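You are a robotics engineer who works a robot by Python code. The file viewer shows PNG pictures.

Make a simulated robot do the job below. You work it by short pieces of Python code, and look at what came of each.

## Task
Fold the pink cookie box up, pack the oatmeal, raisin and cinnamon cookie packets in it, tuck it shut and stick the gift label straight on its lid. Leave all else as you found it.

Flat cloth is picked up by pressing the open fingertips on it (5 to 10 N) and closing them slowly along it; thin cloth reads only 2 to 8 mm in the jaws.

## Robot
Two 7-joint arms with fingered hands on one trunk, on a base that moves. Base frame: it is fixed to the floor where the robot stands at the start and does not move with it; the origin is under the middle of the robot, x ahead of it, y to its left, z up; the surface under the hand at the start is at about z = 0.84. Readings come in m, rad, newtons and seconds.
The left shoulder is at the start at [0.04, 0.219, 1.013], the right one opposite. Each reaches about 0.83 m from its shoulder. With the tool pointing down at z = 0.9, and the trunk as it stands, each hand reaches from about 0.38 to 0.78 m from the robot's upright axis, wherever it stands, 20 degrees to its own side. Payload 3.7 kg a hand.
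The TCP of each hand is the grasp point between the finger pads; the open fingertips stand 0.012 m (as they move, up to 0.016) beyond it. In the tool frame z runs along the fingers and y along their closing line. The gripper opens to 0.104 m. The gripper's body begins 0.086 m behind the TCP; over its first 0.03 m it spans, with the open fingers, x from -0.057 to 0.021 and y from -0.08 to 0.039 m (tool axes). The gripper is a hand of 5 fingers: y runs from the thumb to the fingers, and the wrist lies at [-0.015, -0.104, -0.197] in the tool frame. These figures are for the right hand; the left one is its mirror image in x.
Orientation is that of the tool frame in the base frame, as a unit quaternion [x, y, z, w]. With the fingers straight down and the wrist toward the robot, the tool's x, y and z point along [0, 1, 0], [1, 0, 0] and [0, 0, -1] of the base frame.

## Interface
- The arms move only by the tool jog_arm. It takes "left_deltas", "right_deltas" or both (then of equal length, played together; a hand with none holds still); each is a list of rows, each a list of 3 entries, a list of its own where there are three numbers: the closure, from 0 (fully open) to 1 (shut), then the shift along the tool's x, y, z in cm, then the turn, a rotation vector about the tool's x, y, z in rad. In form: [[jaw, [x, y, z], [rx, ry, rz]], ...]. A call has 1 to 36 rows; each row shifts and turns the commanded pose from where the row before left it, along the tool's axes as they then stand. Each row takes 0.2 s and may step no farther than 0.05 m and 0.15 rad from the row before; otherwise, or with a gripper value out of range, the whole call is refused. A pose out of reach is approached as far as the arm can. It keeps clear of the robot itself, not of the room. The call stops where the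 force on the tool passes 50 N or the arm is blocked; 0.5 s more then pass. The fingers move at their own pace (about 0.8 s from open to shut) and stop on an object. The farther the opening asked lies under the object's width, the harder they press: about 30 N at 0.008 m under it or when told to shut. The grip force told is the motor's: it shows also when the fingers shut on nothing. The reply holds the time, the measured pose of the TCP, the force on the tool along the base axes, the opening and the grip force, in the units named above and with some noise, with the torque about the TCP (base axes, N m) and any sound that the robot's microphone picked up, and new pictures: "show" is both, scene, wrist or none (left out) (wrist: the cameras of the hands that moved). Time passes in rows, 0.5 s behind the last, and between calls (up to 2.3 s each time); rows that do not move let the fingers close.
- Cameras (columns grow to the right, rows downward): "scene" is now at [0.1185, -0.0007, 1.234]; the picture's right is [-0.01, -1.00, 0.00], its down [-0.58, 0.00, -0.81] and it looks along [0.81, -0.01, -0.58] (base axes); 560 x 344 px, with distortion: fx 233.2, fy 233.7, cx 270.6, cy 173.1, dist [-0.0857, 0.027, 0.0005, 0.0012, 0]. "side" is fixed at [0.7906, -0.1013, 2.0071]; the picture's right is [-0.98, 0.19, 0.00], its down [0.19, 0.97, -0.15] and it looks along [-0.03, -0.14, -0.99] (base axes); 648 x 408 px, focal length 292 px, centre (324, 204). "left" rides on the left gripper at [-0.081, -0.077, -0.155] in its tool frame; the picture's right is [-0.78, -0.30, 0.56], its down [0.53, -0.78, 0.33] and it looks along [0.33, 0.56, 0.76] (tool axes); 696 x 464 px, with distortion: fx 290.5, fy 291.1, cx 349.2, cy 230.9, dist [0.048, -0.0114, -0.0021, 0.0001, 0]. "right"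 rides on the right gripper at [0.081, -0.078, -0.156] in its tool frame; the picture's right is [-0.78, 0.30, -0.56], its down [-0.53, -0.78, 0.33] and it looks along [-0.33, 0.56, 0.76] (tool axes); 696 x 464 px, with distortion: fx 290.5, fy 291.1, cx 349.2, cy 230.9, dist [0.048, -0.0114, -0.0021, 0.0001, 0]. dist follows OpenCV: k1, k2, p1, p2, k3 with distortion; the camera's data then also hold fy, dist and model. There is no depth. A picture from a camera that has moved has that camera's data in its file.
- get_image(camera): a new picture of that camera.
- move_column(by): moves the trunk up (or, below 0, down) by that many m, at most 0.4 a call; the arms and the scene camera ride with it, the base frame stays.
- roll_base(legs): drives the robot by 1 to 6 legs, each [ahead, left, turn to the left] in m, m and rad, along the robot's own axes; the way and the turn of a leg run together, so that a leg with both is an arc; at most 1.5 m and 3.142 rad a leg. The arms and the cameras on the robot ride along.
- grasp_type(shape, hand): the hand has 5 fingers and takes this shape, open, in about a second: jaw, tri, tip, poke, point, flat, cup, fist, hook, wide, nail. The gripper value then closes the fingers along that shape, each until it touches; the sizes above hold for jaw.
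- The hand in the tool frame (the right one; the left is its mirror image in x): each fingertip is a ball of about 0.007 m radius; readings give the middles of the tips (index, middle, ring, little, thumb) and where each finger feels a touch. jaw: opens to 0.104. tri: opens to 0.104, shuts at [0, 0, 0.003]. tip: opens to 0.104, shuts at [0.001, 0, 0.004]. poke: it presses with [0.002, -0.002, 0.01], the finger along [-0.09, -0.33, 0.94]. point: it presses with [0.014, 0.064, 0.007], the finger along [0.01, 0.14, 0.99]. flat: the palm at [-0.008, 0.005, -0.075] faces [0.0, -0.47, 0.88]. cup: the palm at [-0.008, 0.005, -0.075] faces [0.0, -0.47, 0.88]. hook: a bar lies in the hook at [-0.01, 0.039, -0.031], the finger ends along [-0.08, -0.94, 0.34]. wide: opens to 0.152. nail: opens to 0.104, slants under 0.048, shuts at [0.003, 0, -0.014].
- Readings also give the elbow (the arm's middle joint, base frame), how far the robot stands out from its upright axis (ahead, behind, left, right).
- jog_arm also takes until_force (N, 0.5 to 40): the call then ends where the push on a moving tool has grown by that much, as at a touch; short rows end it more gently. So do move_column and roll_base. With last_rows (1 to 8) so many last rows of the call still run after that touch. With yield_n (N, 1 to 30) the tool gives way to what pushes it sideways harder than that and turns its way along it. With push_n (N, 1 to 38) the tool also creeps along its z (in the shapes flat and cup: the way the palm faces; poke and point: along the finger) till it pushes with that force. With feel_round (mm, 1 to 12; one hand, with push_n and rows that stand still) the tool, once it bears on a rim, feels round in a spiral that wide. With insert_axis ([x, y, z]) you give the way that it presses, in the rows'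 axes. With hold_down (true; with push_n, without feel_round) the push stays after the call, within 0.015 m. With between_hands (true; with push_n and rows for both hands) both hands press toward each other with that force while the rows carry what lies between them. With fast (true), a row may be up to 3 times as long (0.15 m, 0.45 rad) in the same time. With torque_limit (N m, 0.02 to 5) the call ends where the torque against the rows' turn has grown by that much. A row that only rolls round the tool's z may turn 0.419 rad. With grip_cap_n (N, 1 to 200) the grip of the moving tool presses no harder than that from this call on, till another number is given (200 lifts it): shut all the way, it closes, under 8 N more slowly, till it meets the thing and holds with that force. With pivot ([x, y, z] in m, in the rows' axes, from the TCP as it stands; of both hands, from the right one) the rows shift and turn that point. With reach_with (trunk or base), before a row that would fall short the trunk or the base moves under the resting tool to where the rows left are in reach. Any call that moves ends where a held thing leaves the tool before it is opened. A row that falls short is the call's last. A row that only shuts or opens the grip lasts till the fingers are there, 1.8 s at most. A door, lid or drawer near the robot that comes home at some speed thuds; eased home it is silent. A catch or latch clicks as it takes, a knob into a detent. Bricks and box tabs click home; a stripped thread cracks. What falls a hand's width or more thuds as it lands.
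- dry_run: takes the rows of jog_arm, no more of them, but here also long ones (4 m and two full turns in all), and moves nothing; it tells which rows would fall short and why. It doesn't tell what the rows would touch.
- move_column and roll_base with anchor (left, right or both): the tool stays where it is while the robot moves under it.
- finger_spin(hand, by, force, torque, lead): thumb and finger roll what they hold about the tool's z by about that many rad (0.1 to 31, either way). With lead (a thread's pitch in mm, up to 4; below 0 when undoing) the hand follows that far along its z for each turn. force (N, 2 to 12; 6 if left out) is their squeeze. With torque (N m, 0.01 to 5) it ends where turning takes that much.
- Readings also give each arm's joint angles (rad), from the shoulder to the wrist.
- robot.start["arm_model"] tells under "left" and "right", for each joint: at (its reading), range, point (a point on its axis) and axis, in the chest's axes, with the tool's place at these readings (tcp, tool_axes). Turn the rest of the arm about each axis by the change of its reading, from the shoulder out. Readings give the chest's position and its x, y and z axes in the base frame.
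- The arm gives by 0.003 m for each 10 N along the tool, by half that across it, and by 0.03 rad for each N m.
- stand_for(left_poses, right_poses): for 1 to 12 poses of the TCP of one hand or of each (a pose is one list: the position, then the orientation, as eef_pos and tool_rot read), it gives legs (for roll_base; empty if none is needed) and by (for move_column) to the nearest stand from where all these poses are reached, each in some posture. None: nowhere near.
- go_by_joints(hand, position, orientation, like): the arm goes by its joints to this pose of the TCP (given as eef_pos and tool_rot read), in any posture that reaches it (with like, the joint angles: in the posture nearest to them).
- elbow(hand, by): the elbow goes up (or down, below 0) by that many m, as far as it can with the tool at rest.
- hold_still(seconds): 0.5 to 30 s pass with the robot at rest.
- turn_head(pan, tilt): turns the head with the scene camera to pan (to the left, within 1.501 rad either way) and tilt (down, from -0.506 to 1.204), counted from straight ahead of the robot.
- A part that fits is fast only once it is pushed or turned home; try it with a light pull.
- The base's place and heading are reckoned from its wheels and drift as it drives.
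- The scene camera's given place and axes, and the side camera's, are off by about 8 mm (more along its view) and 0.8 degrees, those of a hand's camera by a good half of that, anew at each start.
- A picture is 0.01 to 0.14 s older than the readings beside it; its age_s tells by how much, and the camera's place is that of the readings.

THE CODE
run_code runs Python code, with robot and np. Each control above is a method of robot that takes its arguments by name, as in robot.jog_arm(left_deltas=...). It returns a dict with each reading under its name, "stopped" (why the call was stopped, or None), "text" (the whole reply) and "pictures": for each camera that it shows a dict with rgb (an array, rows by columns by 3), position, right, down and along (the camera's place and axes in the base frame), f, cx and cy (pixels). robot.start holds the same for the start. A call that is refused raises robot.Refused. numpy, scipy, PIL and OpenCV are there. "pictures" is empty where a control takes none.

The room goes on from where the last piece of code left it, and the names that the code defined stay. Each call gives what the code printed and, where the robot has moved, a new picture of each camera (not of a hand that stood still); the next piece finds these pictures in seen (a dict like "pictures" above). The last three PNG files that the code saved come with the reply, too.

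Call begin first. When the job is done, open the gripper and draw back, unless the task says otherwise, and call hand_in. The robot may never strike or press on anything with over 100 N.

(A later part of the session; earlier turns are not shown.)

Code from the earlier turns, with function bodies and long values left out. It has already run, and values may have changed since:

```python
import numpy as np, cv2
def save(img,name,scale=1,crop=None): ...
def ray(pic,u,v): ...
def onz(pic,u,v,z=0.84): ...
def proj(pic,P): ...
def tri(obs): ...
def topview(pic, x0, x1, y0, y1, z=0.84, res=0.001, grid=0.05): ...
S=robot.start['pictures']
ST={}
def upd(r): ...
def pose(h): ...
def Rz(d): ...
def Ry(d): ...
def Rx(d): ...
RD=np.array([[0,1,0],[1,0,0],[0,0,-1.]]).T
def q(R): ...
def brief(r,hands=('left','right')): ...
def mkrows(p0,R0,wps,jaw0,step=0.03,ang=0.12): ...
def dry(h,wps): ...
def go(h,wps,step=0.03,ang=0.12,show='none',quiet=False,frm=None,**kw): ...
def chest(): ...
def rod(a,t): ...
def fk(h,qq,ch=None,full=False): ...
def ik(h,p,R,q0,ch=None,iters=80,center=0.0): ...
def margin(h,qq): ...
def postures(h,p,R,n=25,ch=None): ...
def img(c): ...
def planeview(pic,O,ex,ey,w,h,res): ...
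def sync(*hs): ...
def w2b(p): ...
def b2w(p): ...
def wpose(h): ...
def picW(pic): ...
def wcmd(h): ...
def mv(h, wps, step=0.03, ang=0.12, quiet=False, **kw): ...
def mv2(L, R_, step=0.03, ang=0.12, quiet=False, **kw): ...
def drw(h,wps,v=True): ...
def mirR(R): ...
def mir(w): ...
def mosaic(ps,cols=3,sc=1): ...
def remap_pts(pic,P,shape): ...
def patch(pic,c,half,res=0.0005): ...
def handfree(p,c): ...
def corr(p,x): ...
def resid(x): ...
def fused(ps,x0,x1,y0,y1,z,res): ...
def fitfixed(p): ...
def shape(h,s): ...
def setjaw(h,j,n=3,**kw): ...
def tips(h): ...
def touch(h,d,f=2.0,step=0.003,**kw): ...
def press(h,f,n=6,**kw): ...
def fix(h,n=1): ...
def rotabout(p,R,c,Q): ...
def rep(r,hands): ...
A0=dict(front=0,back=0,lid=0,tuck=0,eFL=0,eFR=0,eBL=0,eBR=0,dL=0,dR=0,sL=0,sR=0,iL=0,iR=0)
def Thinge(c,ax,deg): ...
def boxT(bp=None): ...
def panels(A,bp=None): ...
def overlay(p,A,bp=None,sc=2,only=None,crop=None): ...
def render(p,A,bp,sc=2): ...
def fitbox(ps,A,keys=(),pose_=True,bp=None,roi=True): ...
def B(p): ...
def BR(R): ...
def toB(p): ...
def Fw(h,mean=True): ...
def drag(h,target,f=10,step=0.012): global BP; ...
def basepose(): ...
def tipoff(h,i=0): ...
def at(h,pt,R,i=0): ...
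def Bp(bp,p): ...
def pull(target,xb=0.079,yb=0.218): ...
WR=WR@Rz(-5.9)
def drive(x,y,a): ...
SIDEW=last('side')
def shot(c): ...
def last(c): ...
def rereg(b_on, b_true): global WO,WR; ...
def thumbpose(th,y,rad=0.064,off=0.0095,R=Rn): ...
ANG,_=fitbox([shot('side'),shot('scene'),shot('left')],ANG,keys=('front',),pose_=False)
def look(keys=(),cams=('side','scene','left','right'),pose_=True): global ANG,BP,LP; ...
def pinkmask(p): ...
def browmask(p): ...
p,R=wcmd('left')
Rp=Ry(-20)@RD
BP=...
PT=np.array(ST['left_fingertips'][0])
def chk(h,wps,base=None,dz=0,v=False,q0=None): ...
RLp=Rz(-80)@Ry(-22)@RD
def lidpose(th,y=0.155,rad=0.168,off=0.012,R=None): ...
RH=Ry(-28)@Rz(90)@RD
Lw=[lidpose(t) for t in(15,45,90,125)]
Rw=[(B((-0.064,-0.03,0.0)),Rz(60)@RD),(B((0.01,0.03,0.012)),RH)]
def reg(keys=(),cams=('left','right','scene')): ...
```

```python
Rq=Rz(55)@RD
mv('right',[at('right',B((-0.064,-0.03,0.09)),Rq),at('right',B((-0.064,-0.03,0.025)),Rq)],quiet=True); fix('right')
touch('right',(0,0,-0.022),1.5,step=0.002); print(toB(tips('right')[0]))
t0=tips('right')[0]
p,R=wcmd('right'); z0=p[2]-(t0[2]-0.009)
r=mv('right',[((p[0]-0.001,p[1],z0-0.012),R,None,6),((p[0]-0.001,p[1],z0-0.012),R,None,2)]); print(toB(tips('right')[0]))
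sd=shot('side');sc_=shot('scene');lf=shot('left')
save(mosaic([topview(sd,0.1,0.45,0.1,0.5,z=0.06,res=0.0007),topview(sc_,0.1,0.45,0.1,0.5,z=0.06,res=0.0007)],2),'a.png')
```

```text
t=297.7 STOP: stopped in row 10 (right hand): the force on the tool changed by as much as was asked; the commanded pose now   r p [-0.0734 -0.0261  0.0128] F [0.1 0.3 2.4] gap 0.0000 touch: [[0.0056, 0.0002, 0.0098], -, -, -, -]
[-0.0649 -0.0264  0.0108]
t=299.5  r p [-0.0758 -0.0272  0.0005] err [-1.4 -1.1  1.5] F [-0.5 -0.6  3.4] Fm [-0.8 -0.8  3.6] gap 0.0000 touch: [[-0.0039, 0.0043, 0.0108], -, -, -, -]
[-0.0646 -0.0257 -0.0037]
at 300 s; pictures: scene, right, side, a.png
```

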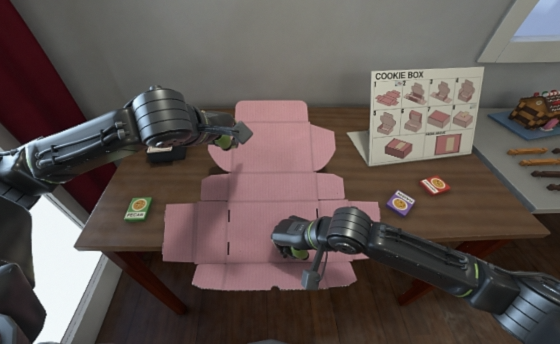

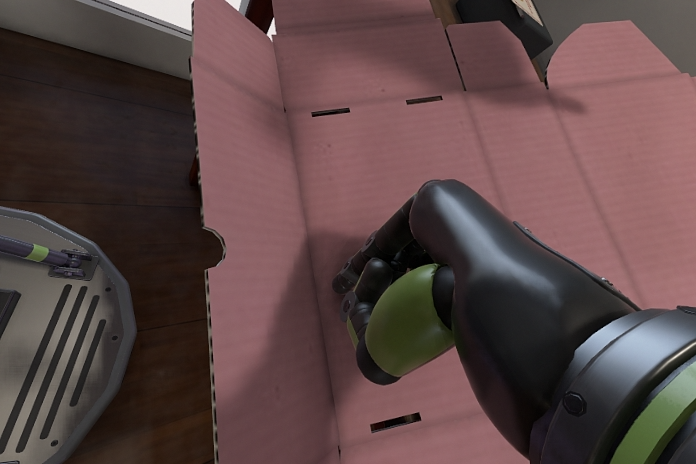

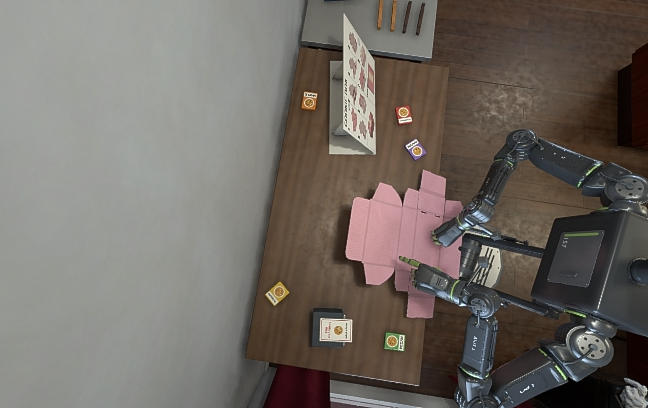

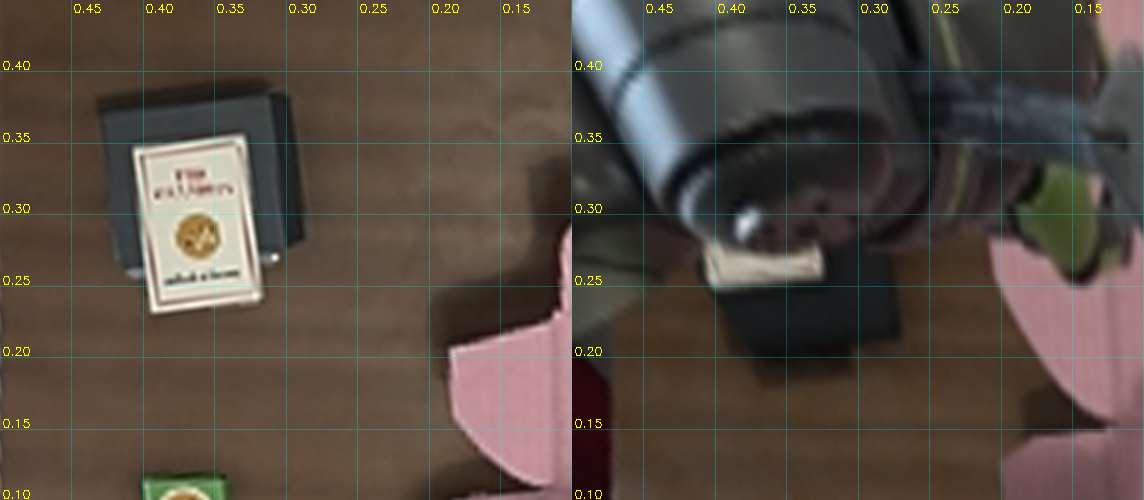

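```python
A0['pitch']=0; ANG['pitch']=0
import inspect
_boxT=boxT
def panels(A,bp=None):
    a=dict(A0); a.update(A); T0=Thinge((-0.04,0,0),(0,-1,0),a['pitch'])@boxT(bp); out={}
    def add(n,T,pts): out[n]=(T@np.array([[x,y,0,1] for x,y in pts]).T).T[:,:3]
    def rect(x0,x1,y0,y1): return [(x0,y0),(x1,y0),(x1,y1),(x0,y1)]
    add('base',T0,rect(-.0765,.0765,-.118,.118))
    Tf=T0@Thinge((-.0765,0,0),(0,1,0),a['front']); add('front',Tf,rect(-.0765,-.1527,-.1175,.1175))
    Tb=T0@Thinge((.0765,0,0),(0,-1,0),a['back']); add('back',Tb,rect(.0765,.154,-.1175,.1175))
    Tl=Tb@Thinge((.154,0,0),(0,-1,0),a['lid']); add('lid',Tl,rect(.154,.3025,-.11,.11))
    Tt=Tl@Thinge((.3025,0,0),(0,-1,0),a['tuck']); add('tuck',Tt,[(.3025,-.105),(.355,-.105),(.368,-.099),(.3735,-.085),(.3735,.085),(.368,.099),(.355,.105),(.3025,.105)])
    for s,n in((1,'L'),(-1,'R')):
        for sx,T,nn in((-1,Tf,'eF'),(1,Tb,'eB')):
            add(nn+n,T@Thinge((0,s*.117,0),(s,0,0),a[nn+n]),[(sx*.078,s*.117),(sx*.078,s*.189),(sx*.135,s*.189),(sx*.147,s*.165),(sx*.151,s*.117)])
        add('d'+n,Tl@Thinge((0,s*.11,0),(s,0,0),a['d'+n]),[(.156,s*.11),(.163,s*.133),(.185,s*.155),(.221,s*.177),(.275,s*.177),(.296,s*.11)])
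        Ts=T0@Thinge((0,s*.118,0),(s,0,0),a['s'+n]); add('s'+n,Ts,rect(-.078,.078,s*.118,s*.197))
        Ti=Ts@Thinge((0,s*.197,0),(s,0,0),a['i'+n]/2)@Thinge((0,s*.204,0),(s,0,0),a['i'+n]/2)
        add('i'+n,Ti,[(-.074,s*.204),(.074,s*.204),(.071,s*.279),(-.071,s*.279)])
        for k,xx in enumerate((-.0405,.0405)): add('slot'+n+str(k),T0,rect(xx-.016,xx+.016,s*.1115,s*.116))
    return out
ANG.update(pitch=20,back=-3); LP=[sd,sc_,lf,last('right')]
ANG,BP=fitbox(LP,ANG,keys=('pitch','back','lid'))
print(panels(ANG)['dL'],panels(ANG)['eBL'])
save(mosaic([overlay(LP[2],ANG,sc=1),overlay(LP[1],ANG,sc=1.3)],2),'a.png')
```

```text
fit [-0.0128  0.005  -0.5016] {'pitch': np.float64(30.6), 'back': np.float64(3.8), 'lid': np.float64(-4.9)}
[[0.1149 0.1136 0.0996]
 [0.1212 0.1365 0.1032]
 [0.1405 0.1583 0.1141]
 [0.172  0.18   0.1318]
 [0.2191 0.1795 0.1583]
 [0.2369 0.1124 0.1683]] [[0.0504 0.1213 0.0558]
 [0.051  0.1933 0.0561]
 [0.098  0.1928 0.0883]
 [0.1078 0.1687 0.0949]
 [0.1107 0.1206 0.097 ]]
at 300 s; pictures: a.png
```

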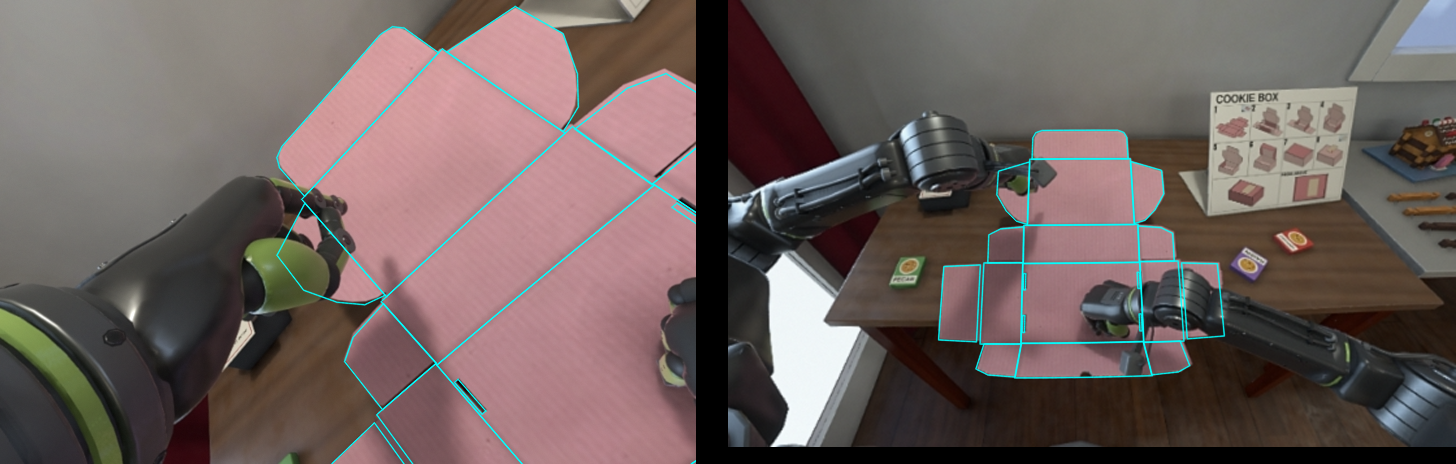

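```python
def lR(yaw,tilt): return Rz(yaw)@Ry(tilt)@RD
def tipw(pt,R,T=None): return (np.array(pt,float)-R@(PT if T is None else T),R)
Ra=lR(-68,-25)
sync('left')
Lw=[tipw((0.08,0.25,0.2),lR(-40,-15)),tipw((0.2,0.225,0.12),Ra),tipw((0.215,0.21,0.035),Ra),tipw((0.232,0.158,0.024),Ra)]
if drw('left',Lw):
    mv('left',Lw[:3],step=0.02); fix('left'); mv('left',Lw[3:],step=0.01); print(tips('left')[0])
    p,R=wcmd('right'); mv('right',[(p+[0.001,0,0.006],R,None,8),(p+[0.001,0,0.011],R,None,10),(p+[0.001,0,0.016],R,None,5)])
    ANG.update(pitch=10,back=0,lid=0); look(('pitch','back'))
    save(mosaic([overlay(LP[2],ANG,sc=1),overlay(LP[1],ANG,sc=1.3)],2),'a.png')
```

```text
left every row is in reach
t=305.6  l p [0.2088 0.2655 0.0104] err [ 2.1 -0.4 -0.6] F [ 0.4 -0.4 -0.5] gap 0.0000
t=308.4  l p [0.2233 0.2124 0.0012] err [-0.4 -1.5  1.2] F [0.8 0.1 0.3] gap 0.0000
[0.2314 0.1569 0.0237]
t=313.3  r p [-0.0725 -0.0265  0.0132] err [ 1.  -0.4 -1.8] F [-0.1 -0.3  0. ] gap 0.0000
fit [-0.0087 -0.0047 -5.4647] {'pitch': np.float64(7.0), 'back': np.float64(-2.0)}
at 313 s; pictures: scene, right, left, side, a.png
```

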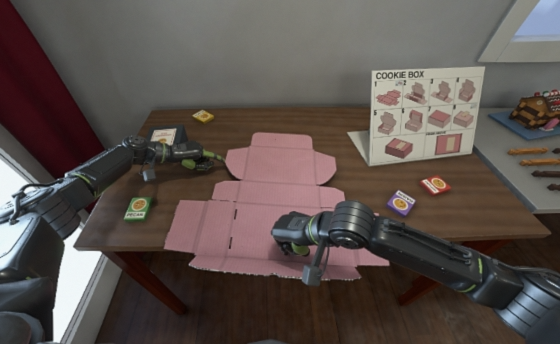

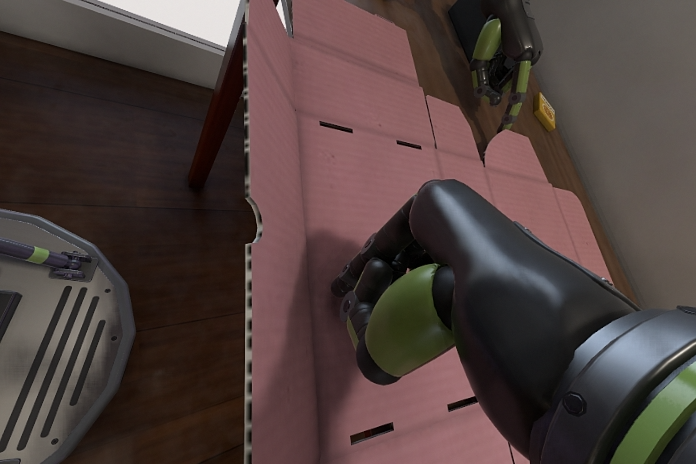

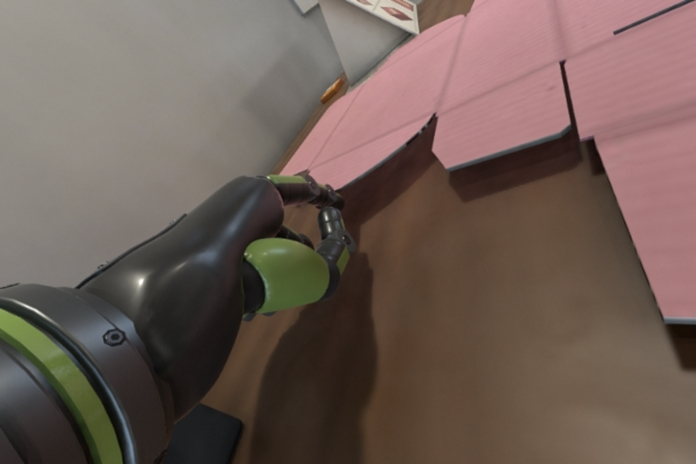

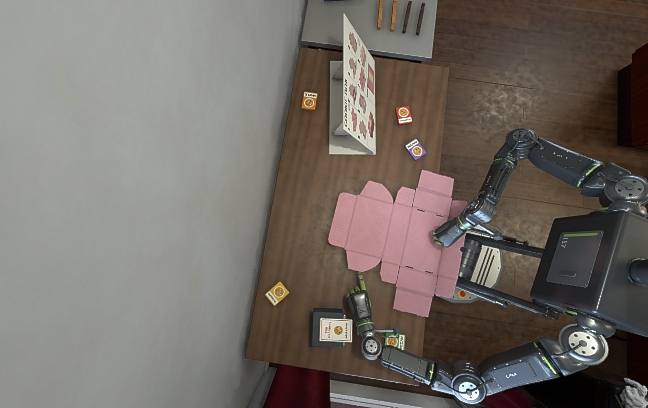

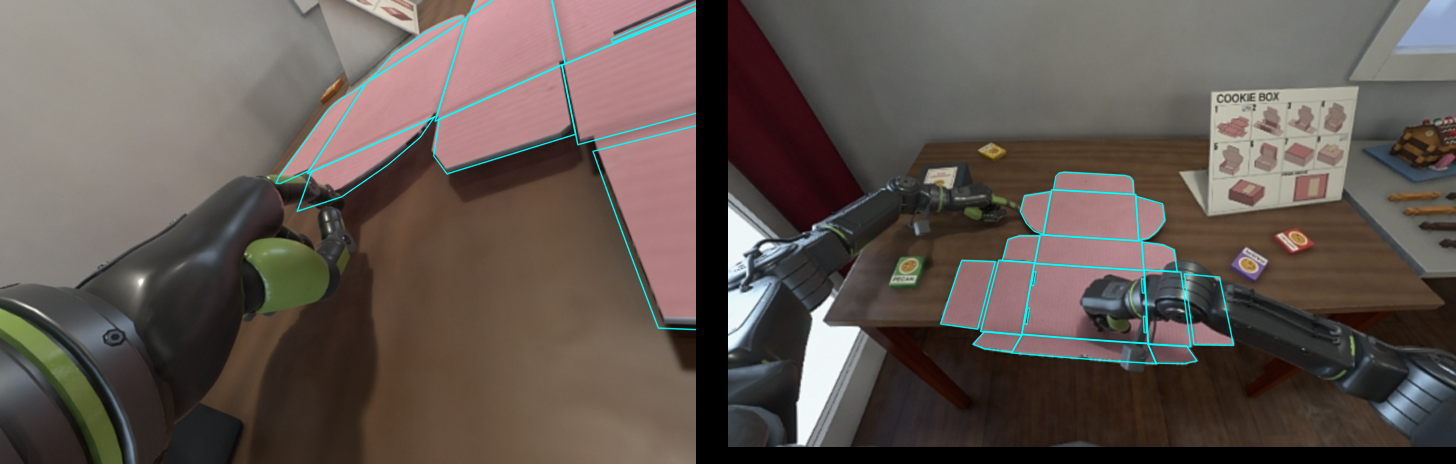

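```python
sync('right'); p,R=wcmd('right'); mv('right',[(p+[0.01,0,0.09],Rz(30)@RD)],quiet=True)
shape('right','tip'); print(ST['right_fingertips'])
sd=shot('side');sc_=shot('scene')
save(mosaic([topview(sd,-0.2,0.1,-0.5,0.55,z=-0.001,res=0.0007),topview(sc_,-0.2,0.1,-0.5,0.55,z=-0.001,res=0.0007)],1),'a.png')
```

```text
[[0.0, 0.056, 0.0023], [-0.0094, -0.0038, -0.0465], [-0.0249, -0.0075, -0.0548], [-0.0365, -0.0083, -0.0626], [0.0011, -0.0572, 0.0015]]
at 317 s; pictures: scene, right, side, a.png
```

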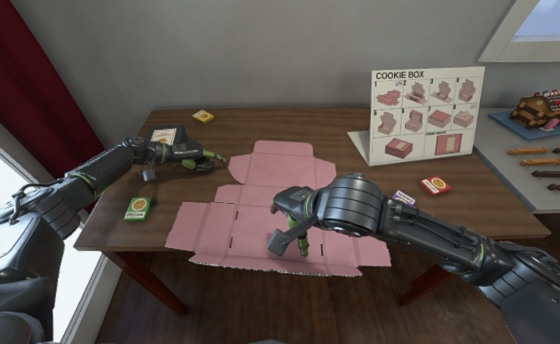

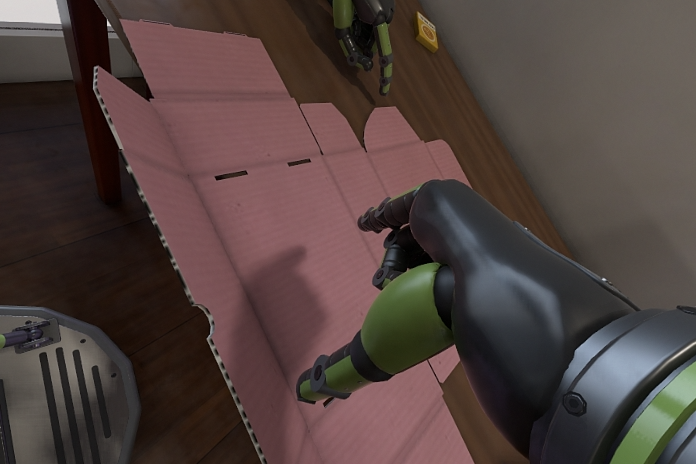

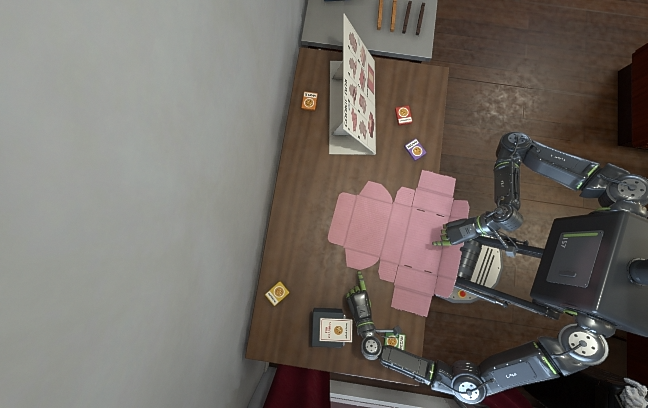

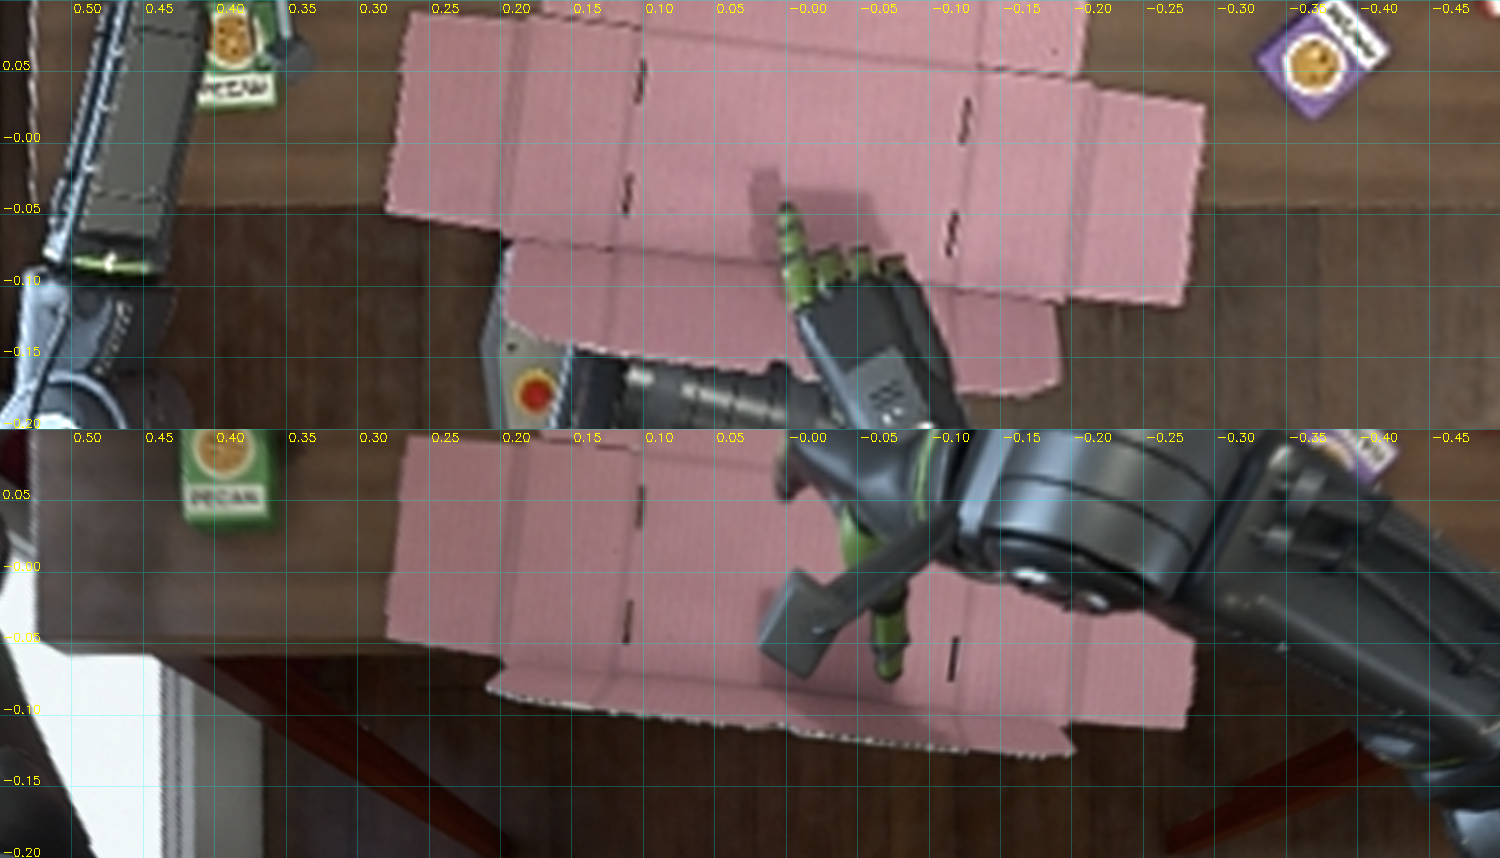

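```python
ANG.update(pitch=0,back=0,lid=0); look(('front',))
sync(); p,R=wcmd('left'); mv('left',[tipw(B((0.235,0.215,0.05)),BR(lR(-68,-35)))],quiet=True)
RH=BR(Rz(50)@Rx(28)@RD)   # rolled about the thumb-index line
print('tool z',RH[:,2])
TI=np.array(ST['right_fingertips'][0]);TT=np.array(ST['right_fingertips'][4])
pH=B((-0.065,-0.045,0.0))-RH@TT
piv=np.array([-0.045,0,-0.001])
Rw=[(pH+[0,0,0.06],RH),(pH+[0,0,0.025],RH)]
print(toB(pH+RH@TI))
drw('right',Rw+[(pH+[0,0,0.009],RH),rotabout(pH+[0,0,0.009],RH,piv,Ry(-18))])
```

```text
fit [-0.0097 -0.006  -6.5192] {'front': np.float64(51.0)}
tool z [-0.323   0.3407 -0.8829]
[ 0.0083  0.045  -0.0024]
right every row is in reach
at 323 s; pictures: scene, left, side
```

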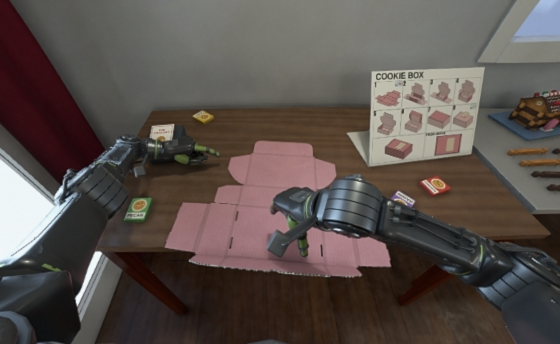

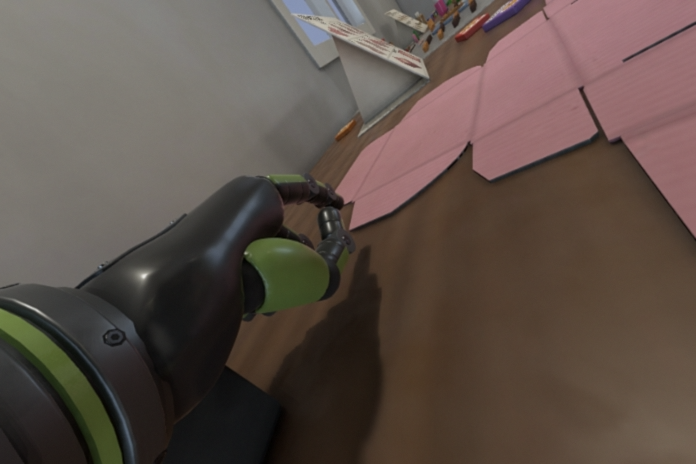

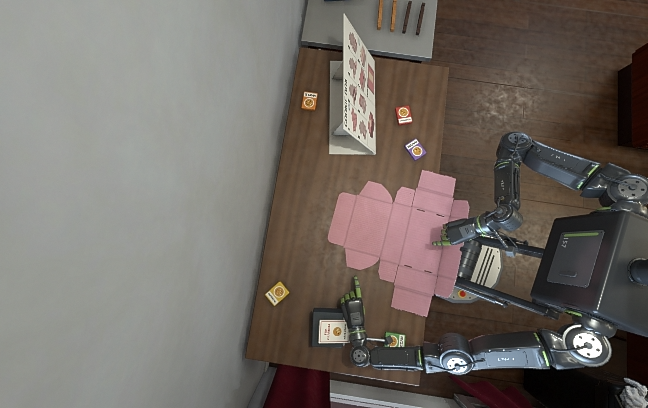

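```python
r=upd(robot.hold_still(seconds=0.5)); rep(r,('left',))
sc_=shot('scene')
p,R=wcmd('left'); mv('left',[(p+[-0.03,0,0.03],R),(p+[-0.07,0,0.06],R)],quiet=True)
sd2=shot('side')
s0=dict(SIDEW); s0['rgb']=S['side']['rgb']
save(mosaic([topview(s0,0.15,0.42,0.25,0.5,z=0.075,res=0.0006),topview(sd2,0.15,0.42,0.25,0.5,z=0.075,res=0.0006),cv2.resize(sc_['rgb'][100:200,120:230],None,fx=4.5,fy=4.5,interpolation=cv2.INTER_CUBIC)],3),'a.png')
```

```text
t=325.4  l p [0.2414 0.2275 0.0127] err [-6.2 -5.1 -4.2] 3.2deg F [ 0.2  0.8 -0.6] Fm [ 0.2 -0.2 -0.2] gap 0.0959
at 327 s; pictures: scene, left, side, a.png
```

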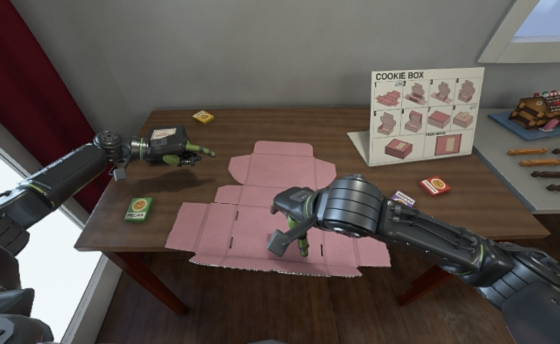

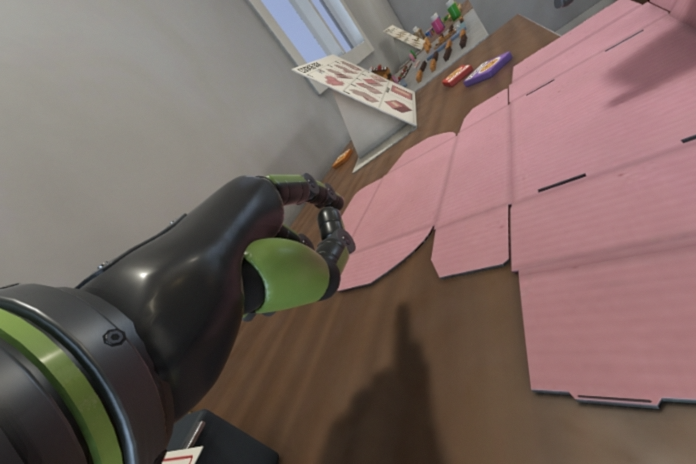

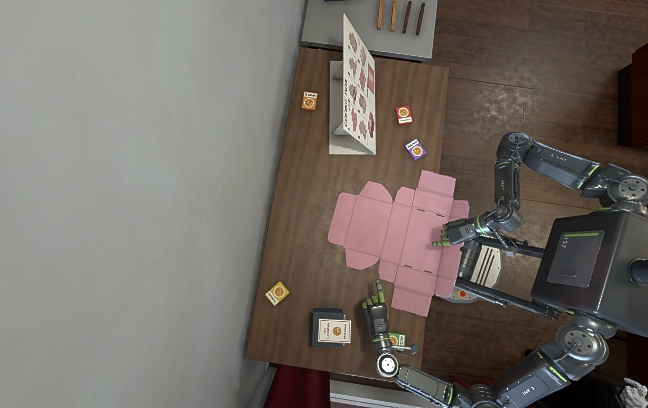

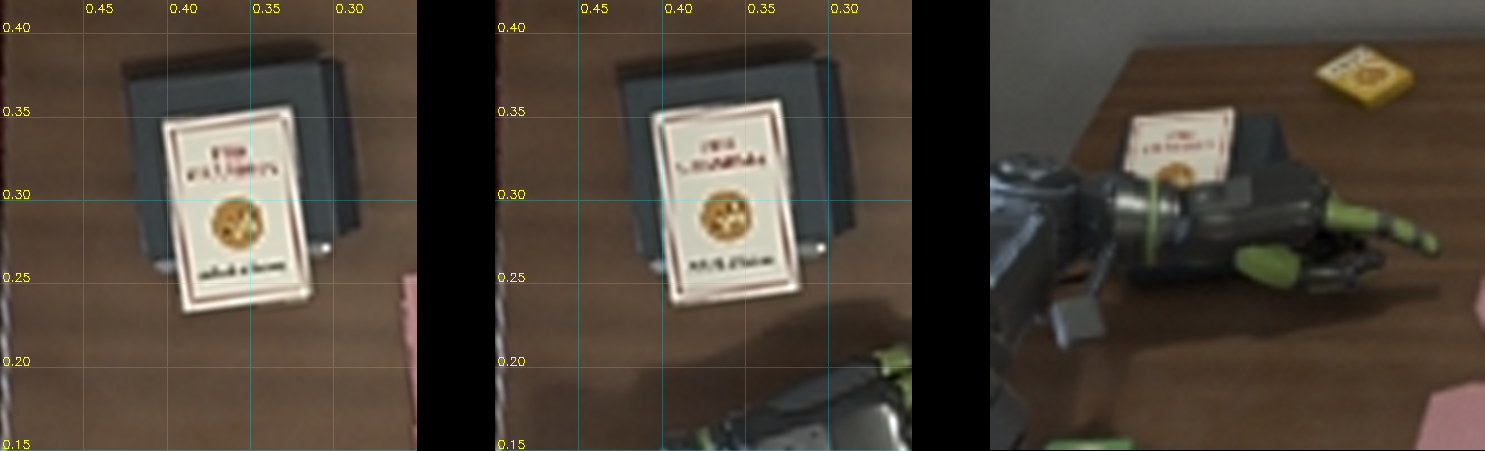

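```python
def hand_spheres(h,ft=None):
    ft=np.array(ST[h+'_fingertips'] if ft is None else ft,float).copy()
    if h=='left': ft[:,0]*=-1
    Sp=[]
    def seg(a,b,r0,r1,n,nm):
        for t in np.linspace(0,1,n): Sp.append((np.array(a)*(1-t)+np.array(b)*t,r0*(1-t)+r1*t,nm))
    def two(a,b,l1,l2,sg):
        a=np.array(a);d=b-a;L=np.linalg.norm(d);u=d/L
        if L>=l1+l2: return a+u*L*l1/(l1+l2)
        x=(L*L+l1*l1-l2*l2)/(2*L); n=np.array([0,u[2],-u[1]])*sg; n/=np.linalg.norm(n)
        return a+u*x+n*np.sqrt(max(l1*l1-x*x,0))
    for i,m in enumerate([(0.007,0.035,-0.08),(-0.01,0.037,-0.082),(-0.028,0.035,-0.085),(-0.044,0.03,-0.09)]):
        k=two(m,ft[i],0.045 if i<3 else 0.037,0.044 if i<3 else 0.04,1); nm=['index','middle','ring','little'][i]
        seg(m,k,0.01,0.0095,5,nm); seg(k,ft[i],0.009,0.0075,6,nm)
    tb=np.array([0.004,-0.028,-0.092]); k1=two(tb,ft[4],0.042,0.056,-1)
    seg(tb,k1,0.018,0.012,4,'thumb'); seg(k1,ft[4],0.011,0.008,7,'thumb')
    for x in(0.004,-0.018,-0.04): seg((x,0.026,-0.088),(x,-0.05,-0.133),0.016,0.02,6,'palm')
    seg((-0.015,-0.06,-0.14),(-0.015,-0.105,-0.197),0.038,0.052,4,'wrist')
    seg((0.085,-0.085,-0.165),(0.02,-0.1,-0.19),0.03,0.012,4,'cam')
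    P=np.array([s[0] for s in Sp]); 
    if h=='left': P[:,0]*=-1
    return P,np.array([s[1] for s in Sp]),[s[2] for s in Sp]
def dpoly(P,V):
    n=np.cross(V[1]-V[0],V[2]-V[1]); n/=np.linalg.norm(n); d=(P-V[0])@n; ins=np.ones(len(P),bool); best=np.full(len(P),9.)
    for i in range(len(V)):
        a,b=V[i],V[(i+1)%len(V)]; e=b-a; ins&=(np.cross(e,P-a)@n)>=0
        t=np.clip((P-a)@e/(e@e),0,1); best=np.minimum(best,np.linalg.norm(P-a-t[:,None]*e,axis=1))
    return np.where(ins,abs(d),best)
def dbox(P,c,hs,yaw):
    Q=abs((P-c)@Rz(yaw))-hs; return np.linalg.norm(np.maximum(Q,0),axis=1)+np.minimum(Q.max(1),0)
OBST={'disp':((0.315,0.36,0.038),(0.078,0.068,0.04),5),'pecan':((0.066,0.39,0.01),(0.04,0.03,0.011),3),'raisin':((0.06,-0.375,0.01),(0.04,0.03,0.011),-50),'cinn':((0.16,-0.52,0.01),(0.04,0.03,0.011),-75),'oat':((0.52,0.27,0.01),(0.04,0.03,0.011),45),'table':((0.28,-0.115,-0.03),(0.325,0.645,0.029),0)}
CARD=np.array([[0.222,-0.331,0],[0.36,-0.315,0.272],[0.41,-0.73,0.272],[0.275,-0.75,0]])
def clear(h,wps,A=None,lim=0.015,ft=None,skip=(),bp=None):
    Ps,rs,nm=hand_spheres(h,ft); pn=panels(ANG if A is None else A,bp); res={}
    for k,w in enumerate(wps):
        P=np.array(w[0])+Ps@w[1].T; ds={n:dbox(P,*o) for n,o in OBST.items()}; ds['card']=dpoly(P,CARD)
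        for n,V in pn.items():
            if not n.startswith('slot'): ds[n]=dpoly(P,V)-0.001
        for n,d in ds.items():
            if n in skip: continue
            d=d-rs; i=d.argmin()
            if d[i]<lim and (n not in res or d[i]<res[n][0]): res[n]=(d[i],nm[i],k)
    print(h[0],'clear:',', '.join('%s %.0fmm %s@%d'%(n,v[0]*1000,v[1],v[2]) for n,v in res.items()) or 'ok')
def hands_gap(wl,wr):
    Pl,rl,nl=hand_spheres('left');Pr,rr,nr=hand_spheres('right')
    A=wl[0]+Pl@wl[1].T;Bq=wr[0]+Pr@wr[1].T; D=np.linalg.norm(A[:,None]-Bq[None],axis=2)-rl[:,None]-rr[None]; i,j=np.unravel_index(D.argmin(),D.shape)
    return '%.0fmm %s/%s'%(D[i,j]*1000,nl[i],nr[j])
clear('left',[(np.array([0.2414,0.2275,0.0127]),BR(lR(-68,-35)))],lim=0.03)
RH=BR(Rz(50)@Rx(-28)@RD); print(RH[:,2])
pH=B((-0.065,-0.045,0.0))-RH@TT; print(toB(pH+RH@TI))
Rw=[(pH+[0,0,0.06],RH),(pH+[0,0,0.025],RH)]
drw('right',Rw+[(pH+[0,0,0.009],RH),rotabout(pH+[0,0,0.009],RH,piv,Ry(-18))])
clear('right',[(pH+[0,0,0.009],RH)]); clear('right',[(pH+[0,0,0.009],RH)],A=dict(ANG,back=113,lid=14))
Ra=lR(-60,-35); Ar=dict(ANG,pitch=20,back=-3)
print(panels(Ar)['dL'])
Lw=[tipw((0.19,0.2,0.055),Ra),tipw((0.235,0.125,0.052),Ra)]
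for w in Lw: clear('left',[w],A=Ar,lim=0.03)
drw('left',Lw)
```

```text
l clear: disp -16mm wrist@0
[ 0.323  -0.3407 -0.8829]
[ 0.0104  0.0433 -0.0027]
right every row is in reach
r clear: table -0mm index@0, base -4mm index@0, front 4mm thumb@0
r clear: table -0mm index@0, base -4mm index@0, front 4mm thumb@0, lid 12mm palm@0
[[0.1464 0.0856 0.0656]
 [0.1556 0.1077 0.0685]
 [0.1788 0.127  0.0757]
 [0.2154 0.1448 0.087 ]
 [0.2667 0.1387 0.1027]
 [0.2795 0.0697 0.1062]]
l clear: disp 27mm little@0
l clear: disp 23mm palm@0, dL -6mm index@0
left every row is in reach
at 330 s; pictures: scene, side
```

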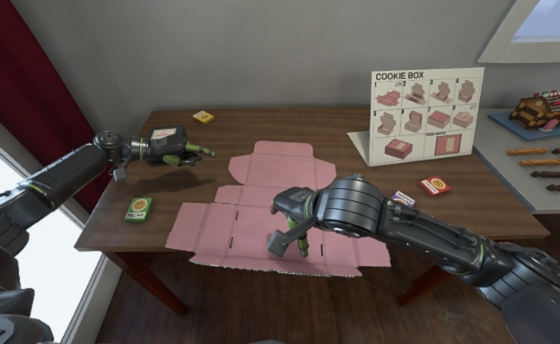

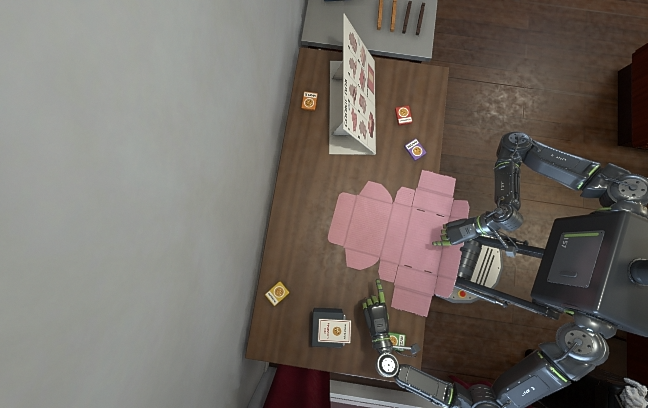

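```python
RH=BR(Rz(50)@Ry(-0.8)@Rx(-28)@RD); pH=B((-0.064,-0.045,0.0))-RH@TT
sync('right'); mv('right',[(pH+[0,0,0.07],RH),(pH+[0,0,0.028],RH)],quiet=True); fix('right')
touch('right',(0,0,-0.025),2,step=0.002)
r=press('right',14,insert_axis=[float(a) for a in RH.T@[0,0,-1.]]); print(toB(tips('right')[[0,4]]),r['right_moment'])
pH1,RH1=wcmd('right')
r=mv('right',[rotabout(pH1,RH1,piv,Ry(-a))+(None,2) for a in np.linspace(2.75,22,8)])
ANG.update(pitch=22,back=-3); look(('pitch','back'))
print(panels(ANG)['dL'])
```

```text
t=336.9 STOP: stopped in row 10 (right hand): the force on the tool changed by as much as was asked; the commanded pose now   r p [-0.0345 -0.0009  0.0117] F [0.8 0.6 0.4] gap 0.0962 touch: [-, -, -, -, [0.0032, -0.0604, 0.0075]]
t=338.8  r p [-0.035  -0.001   0.0097] F [-1.3 -2.3 13.8] Fm [-2.4 -1.1 11.6] gap 0.0933 touch: [[0.0024, 0.0586, 0.0073], -, -, -, [0.0016, -0.0674, 0.0072]]
[[ 0.012   0.0444  0.0073]
 [-0.0632 -0.0446  0.0094]] [-0.18, 0.31, -0.04]
t=342.6  r p [-0.0405 -0.002   0.0139] err [-0.8 -0.9  1.2] F [-4.2  1.6 11.5] gap 0.0937 touch: [[0.0032, 0.0585, 0.0074], -, -, -, [0.0019, -0.0652, 0.0083]]
fit [-0.0089 -0.0075 -6.4324] {'pitch': np.float64(24.8), 'back': np.float64(-3.0)}
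[[0.1409 0.0843 0.0814]
 [0.1497 0.1064 0.0851]
 [0.1722 0.1258 0.0943]
 [0.2077 0.1437 0.1086]
 [0.2575 0.1376 0.1286]
 [0.27   0.0687 0.1332]]
at 344 s; pictures: scene, right, side
```

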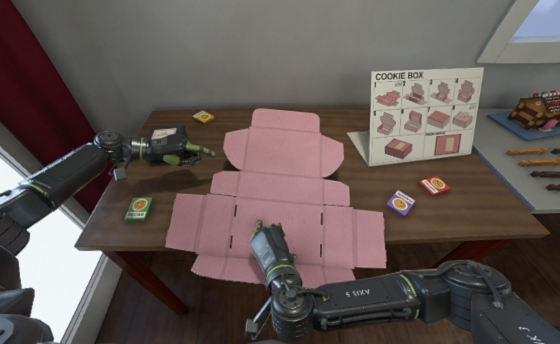

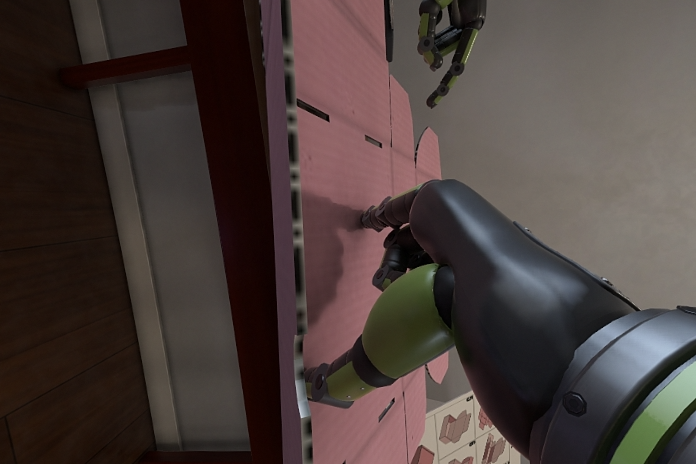

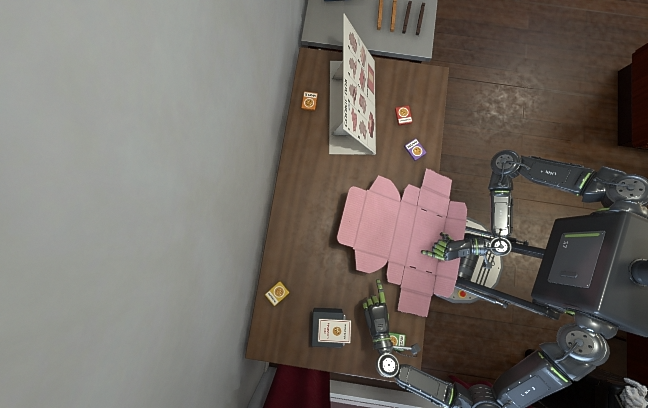

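```python
FD=np.array([-0.06,0.29,0.955]); FD/=np.linalg.norm(FD)   # left index direction in the point shape
def cross_pose(C,R,ins): return tipw(np.array(C)+ins*(R@FD),R)
Ra=lR(-70,-42)
C=np.array([0.222,0.143,0.097])
Lw=[cross_pose(C+[0,0,0.02],Ra,-0.035),cross_pose(C,Ra,-0.015),cross_pose(C,Ra,0.035)]
for w in Lw: clear('left',[w],lim=0.02)
print(hands_gap(Lw[-1],wpose('right')))
sync('left')
if drw('left',Lw):
    mv('left',Lw[:2],step=0.02); fix('left'); mv('left',Lw[2:],step=0.01); print(tips('left')[0])
```

```text
l clear: ok
l clear: dL 4mm index@0
l clear: disp 14mm palm@0, dL -9mm index@0
232mm thumb/index
left every row is in reach
t=348.0  l p [0.2168 0.2014 0.0647] err [ 1.5 -1.2 -1.1] F [ 0.3 -0.5  0. ] gap 0.0959
t=350.7  l p [0.225  0.1601 0.0404] err [-2.1 -1.3  0.4] F [ 0.2 -0.  -0.7] gap 0.0959
[0.2282 0.1121 0.0822]
at 351 s; pictures: scene, left, side
```

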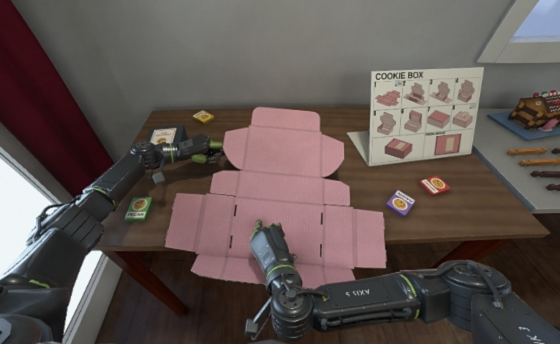

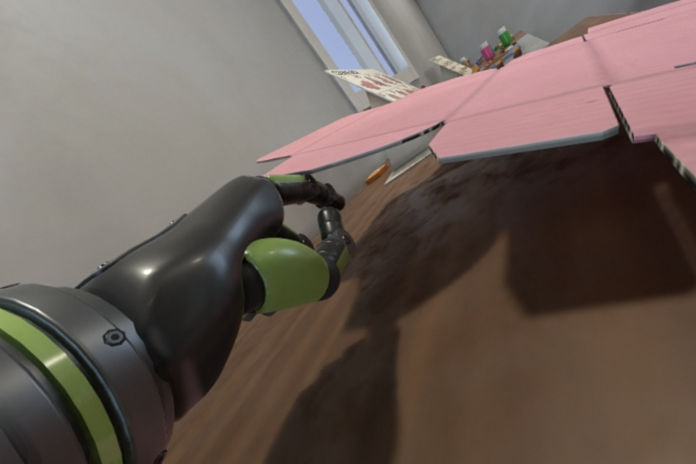

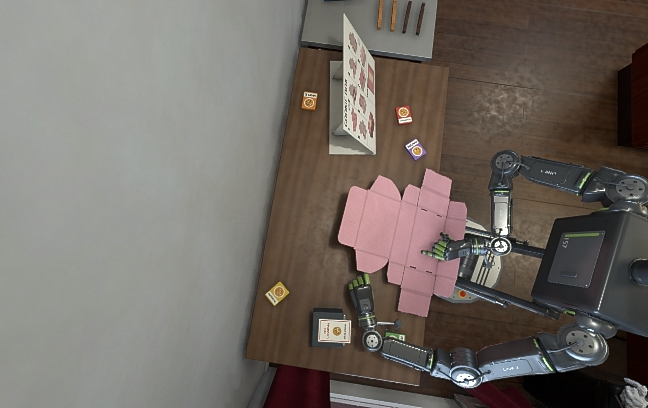

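```python
axH=[float(a) for a in RH.T@[0,0,-1.]]
wps=[rotabout(pH1,RH1,piv,Ry(-22))+(None,3)]+[rotabout(pH1,RH1,piv,Ry(-a))+(None,2) for a in np.linspace(19.25,0,8)]+[(pH1,RH1,None,3)]
r=mv('right',wps,push_n=20,insert_axis=axH,hold_down=True); rep(r,('left',)); print(toB(tips('right')[[0,4]]))
ANG.update(pitch=1,back=30,lid=10,dL=10); look(('pitch','back','lid','dL'))
print(panels(ANG)['dL'],tips('left')[0])
save(mosaic([overlay(LP[2],ANG,sc=1),overlay(LP[1],ANG,sc=1.3)],2),'a.png')
```

```text
t=357.3  r p [-0.0345 -0.0005  0.0109] F [-7.2 -3.5 19.6] Fm [-6.9 -3.4 19.3] gap 0.0951 touch: [[0.003, 0.0637, 0.0049], -, -, -, [0.0033, -0.0658, 0.0073]]
t=357.3  l p [0.2254 0.1604 0.0406] err [-1.7 -1.1  0.6] F [ 1.3  1.1 -0.7] Fm [ 1.1  0.4 -2. ] gap 0.0000 touch: [[-0.0179, 0.0597, -0.0347], -, -, -, -]
[[ 0.0129  0.0516  0.0118]
 [-0.0635 -0.0415  0.008 ]]
fit [-0.0128 -0.0041 -6.9855] {'pitch': np.float64(2.8), 'back': np.float64(21.0), 'lid': np.float64(1.8), 'dL': np.float64(19.0)}
[[0.1484 0.0867 0.0397]
 [0.1541 0.1079 0.0497]
 [0.1733 0.1264 0.0657]
 [0.2049 0.1433 0.0879]
 [0.2533 0.1373 0.1112]
 [0.2737 0.071  0.1002]] [0.2286 0.1119 0.0827]
at 358 s; pictures: scene, right, left, side, a.png
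```

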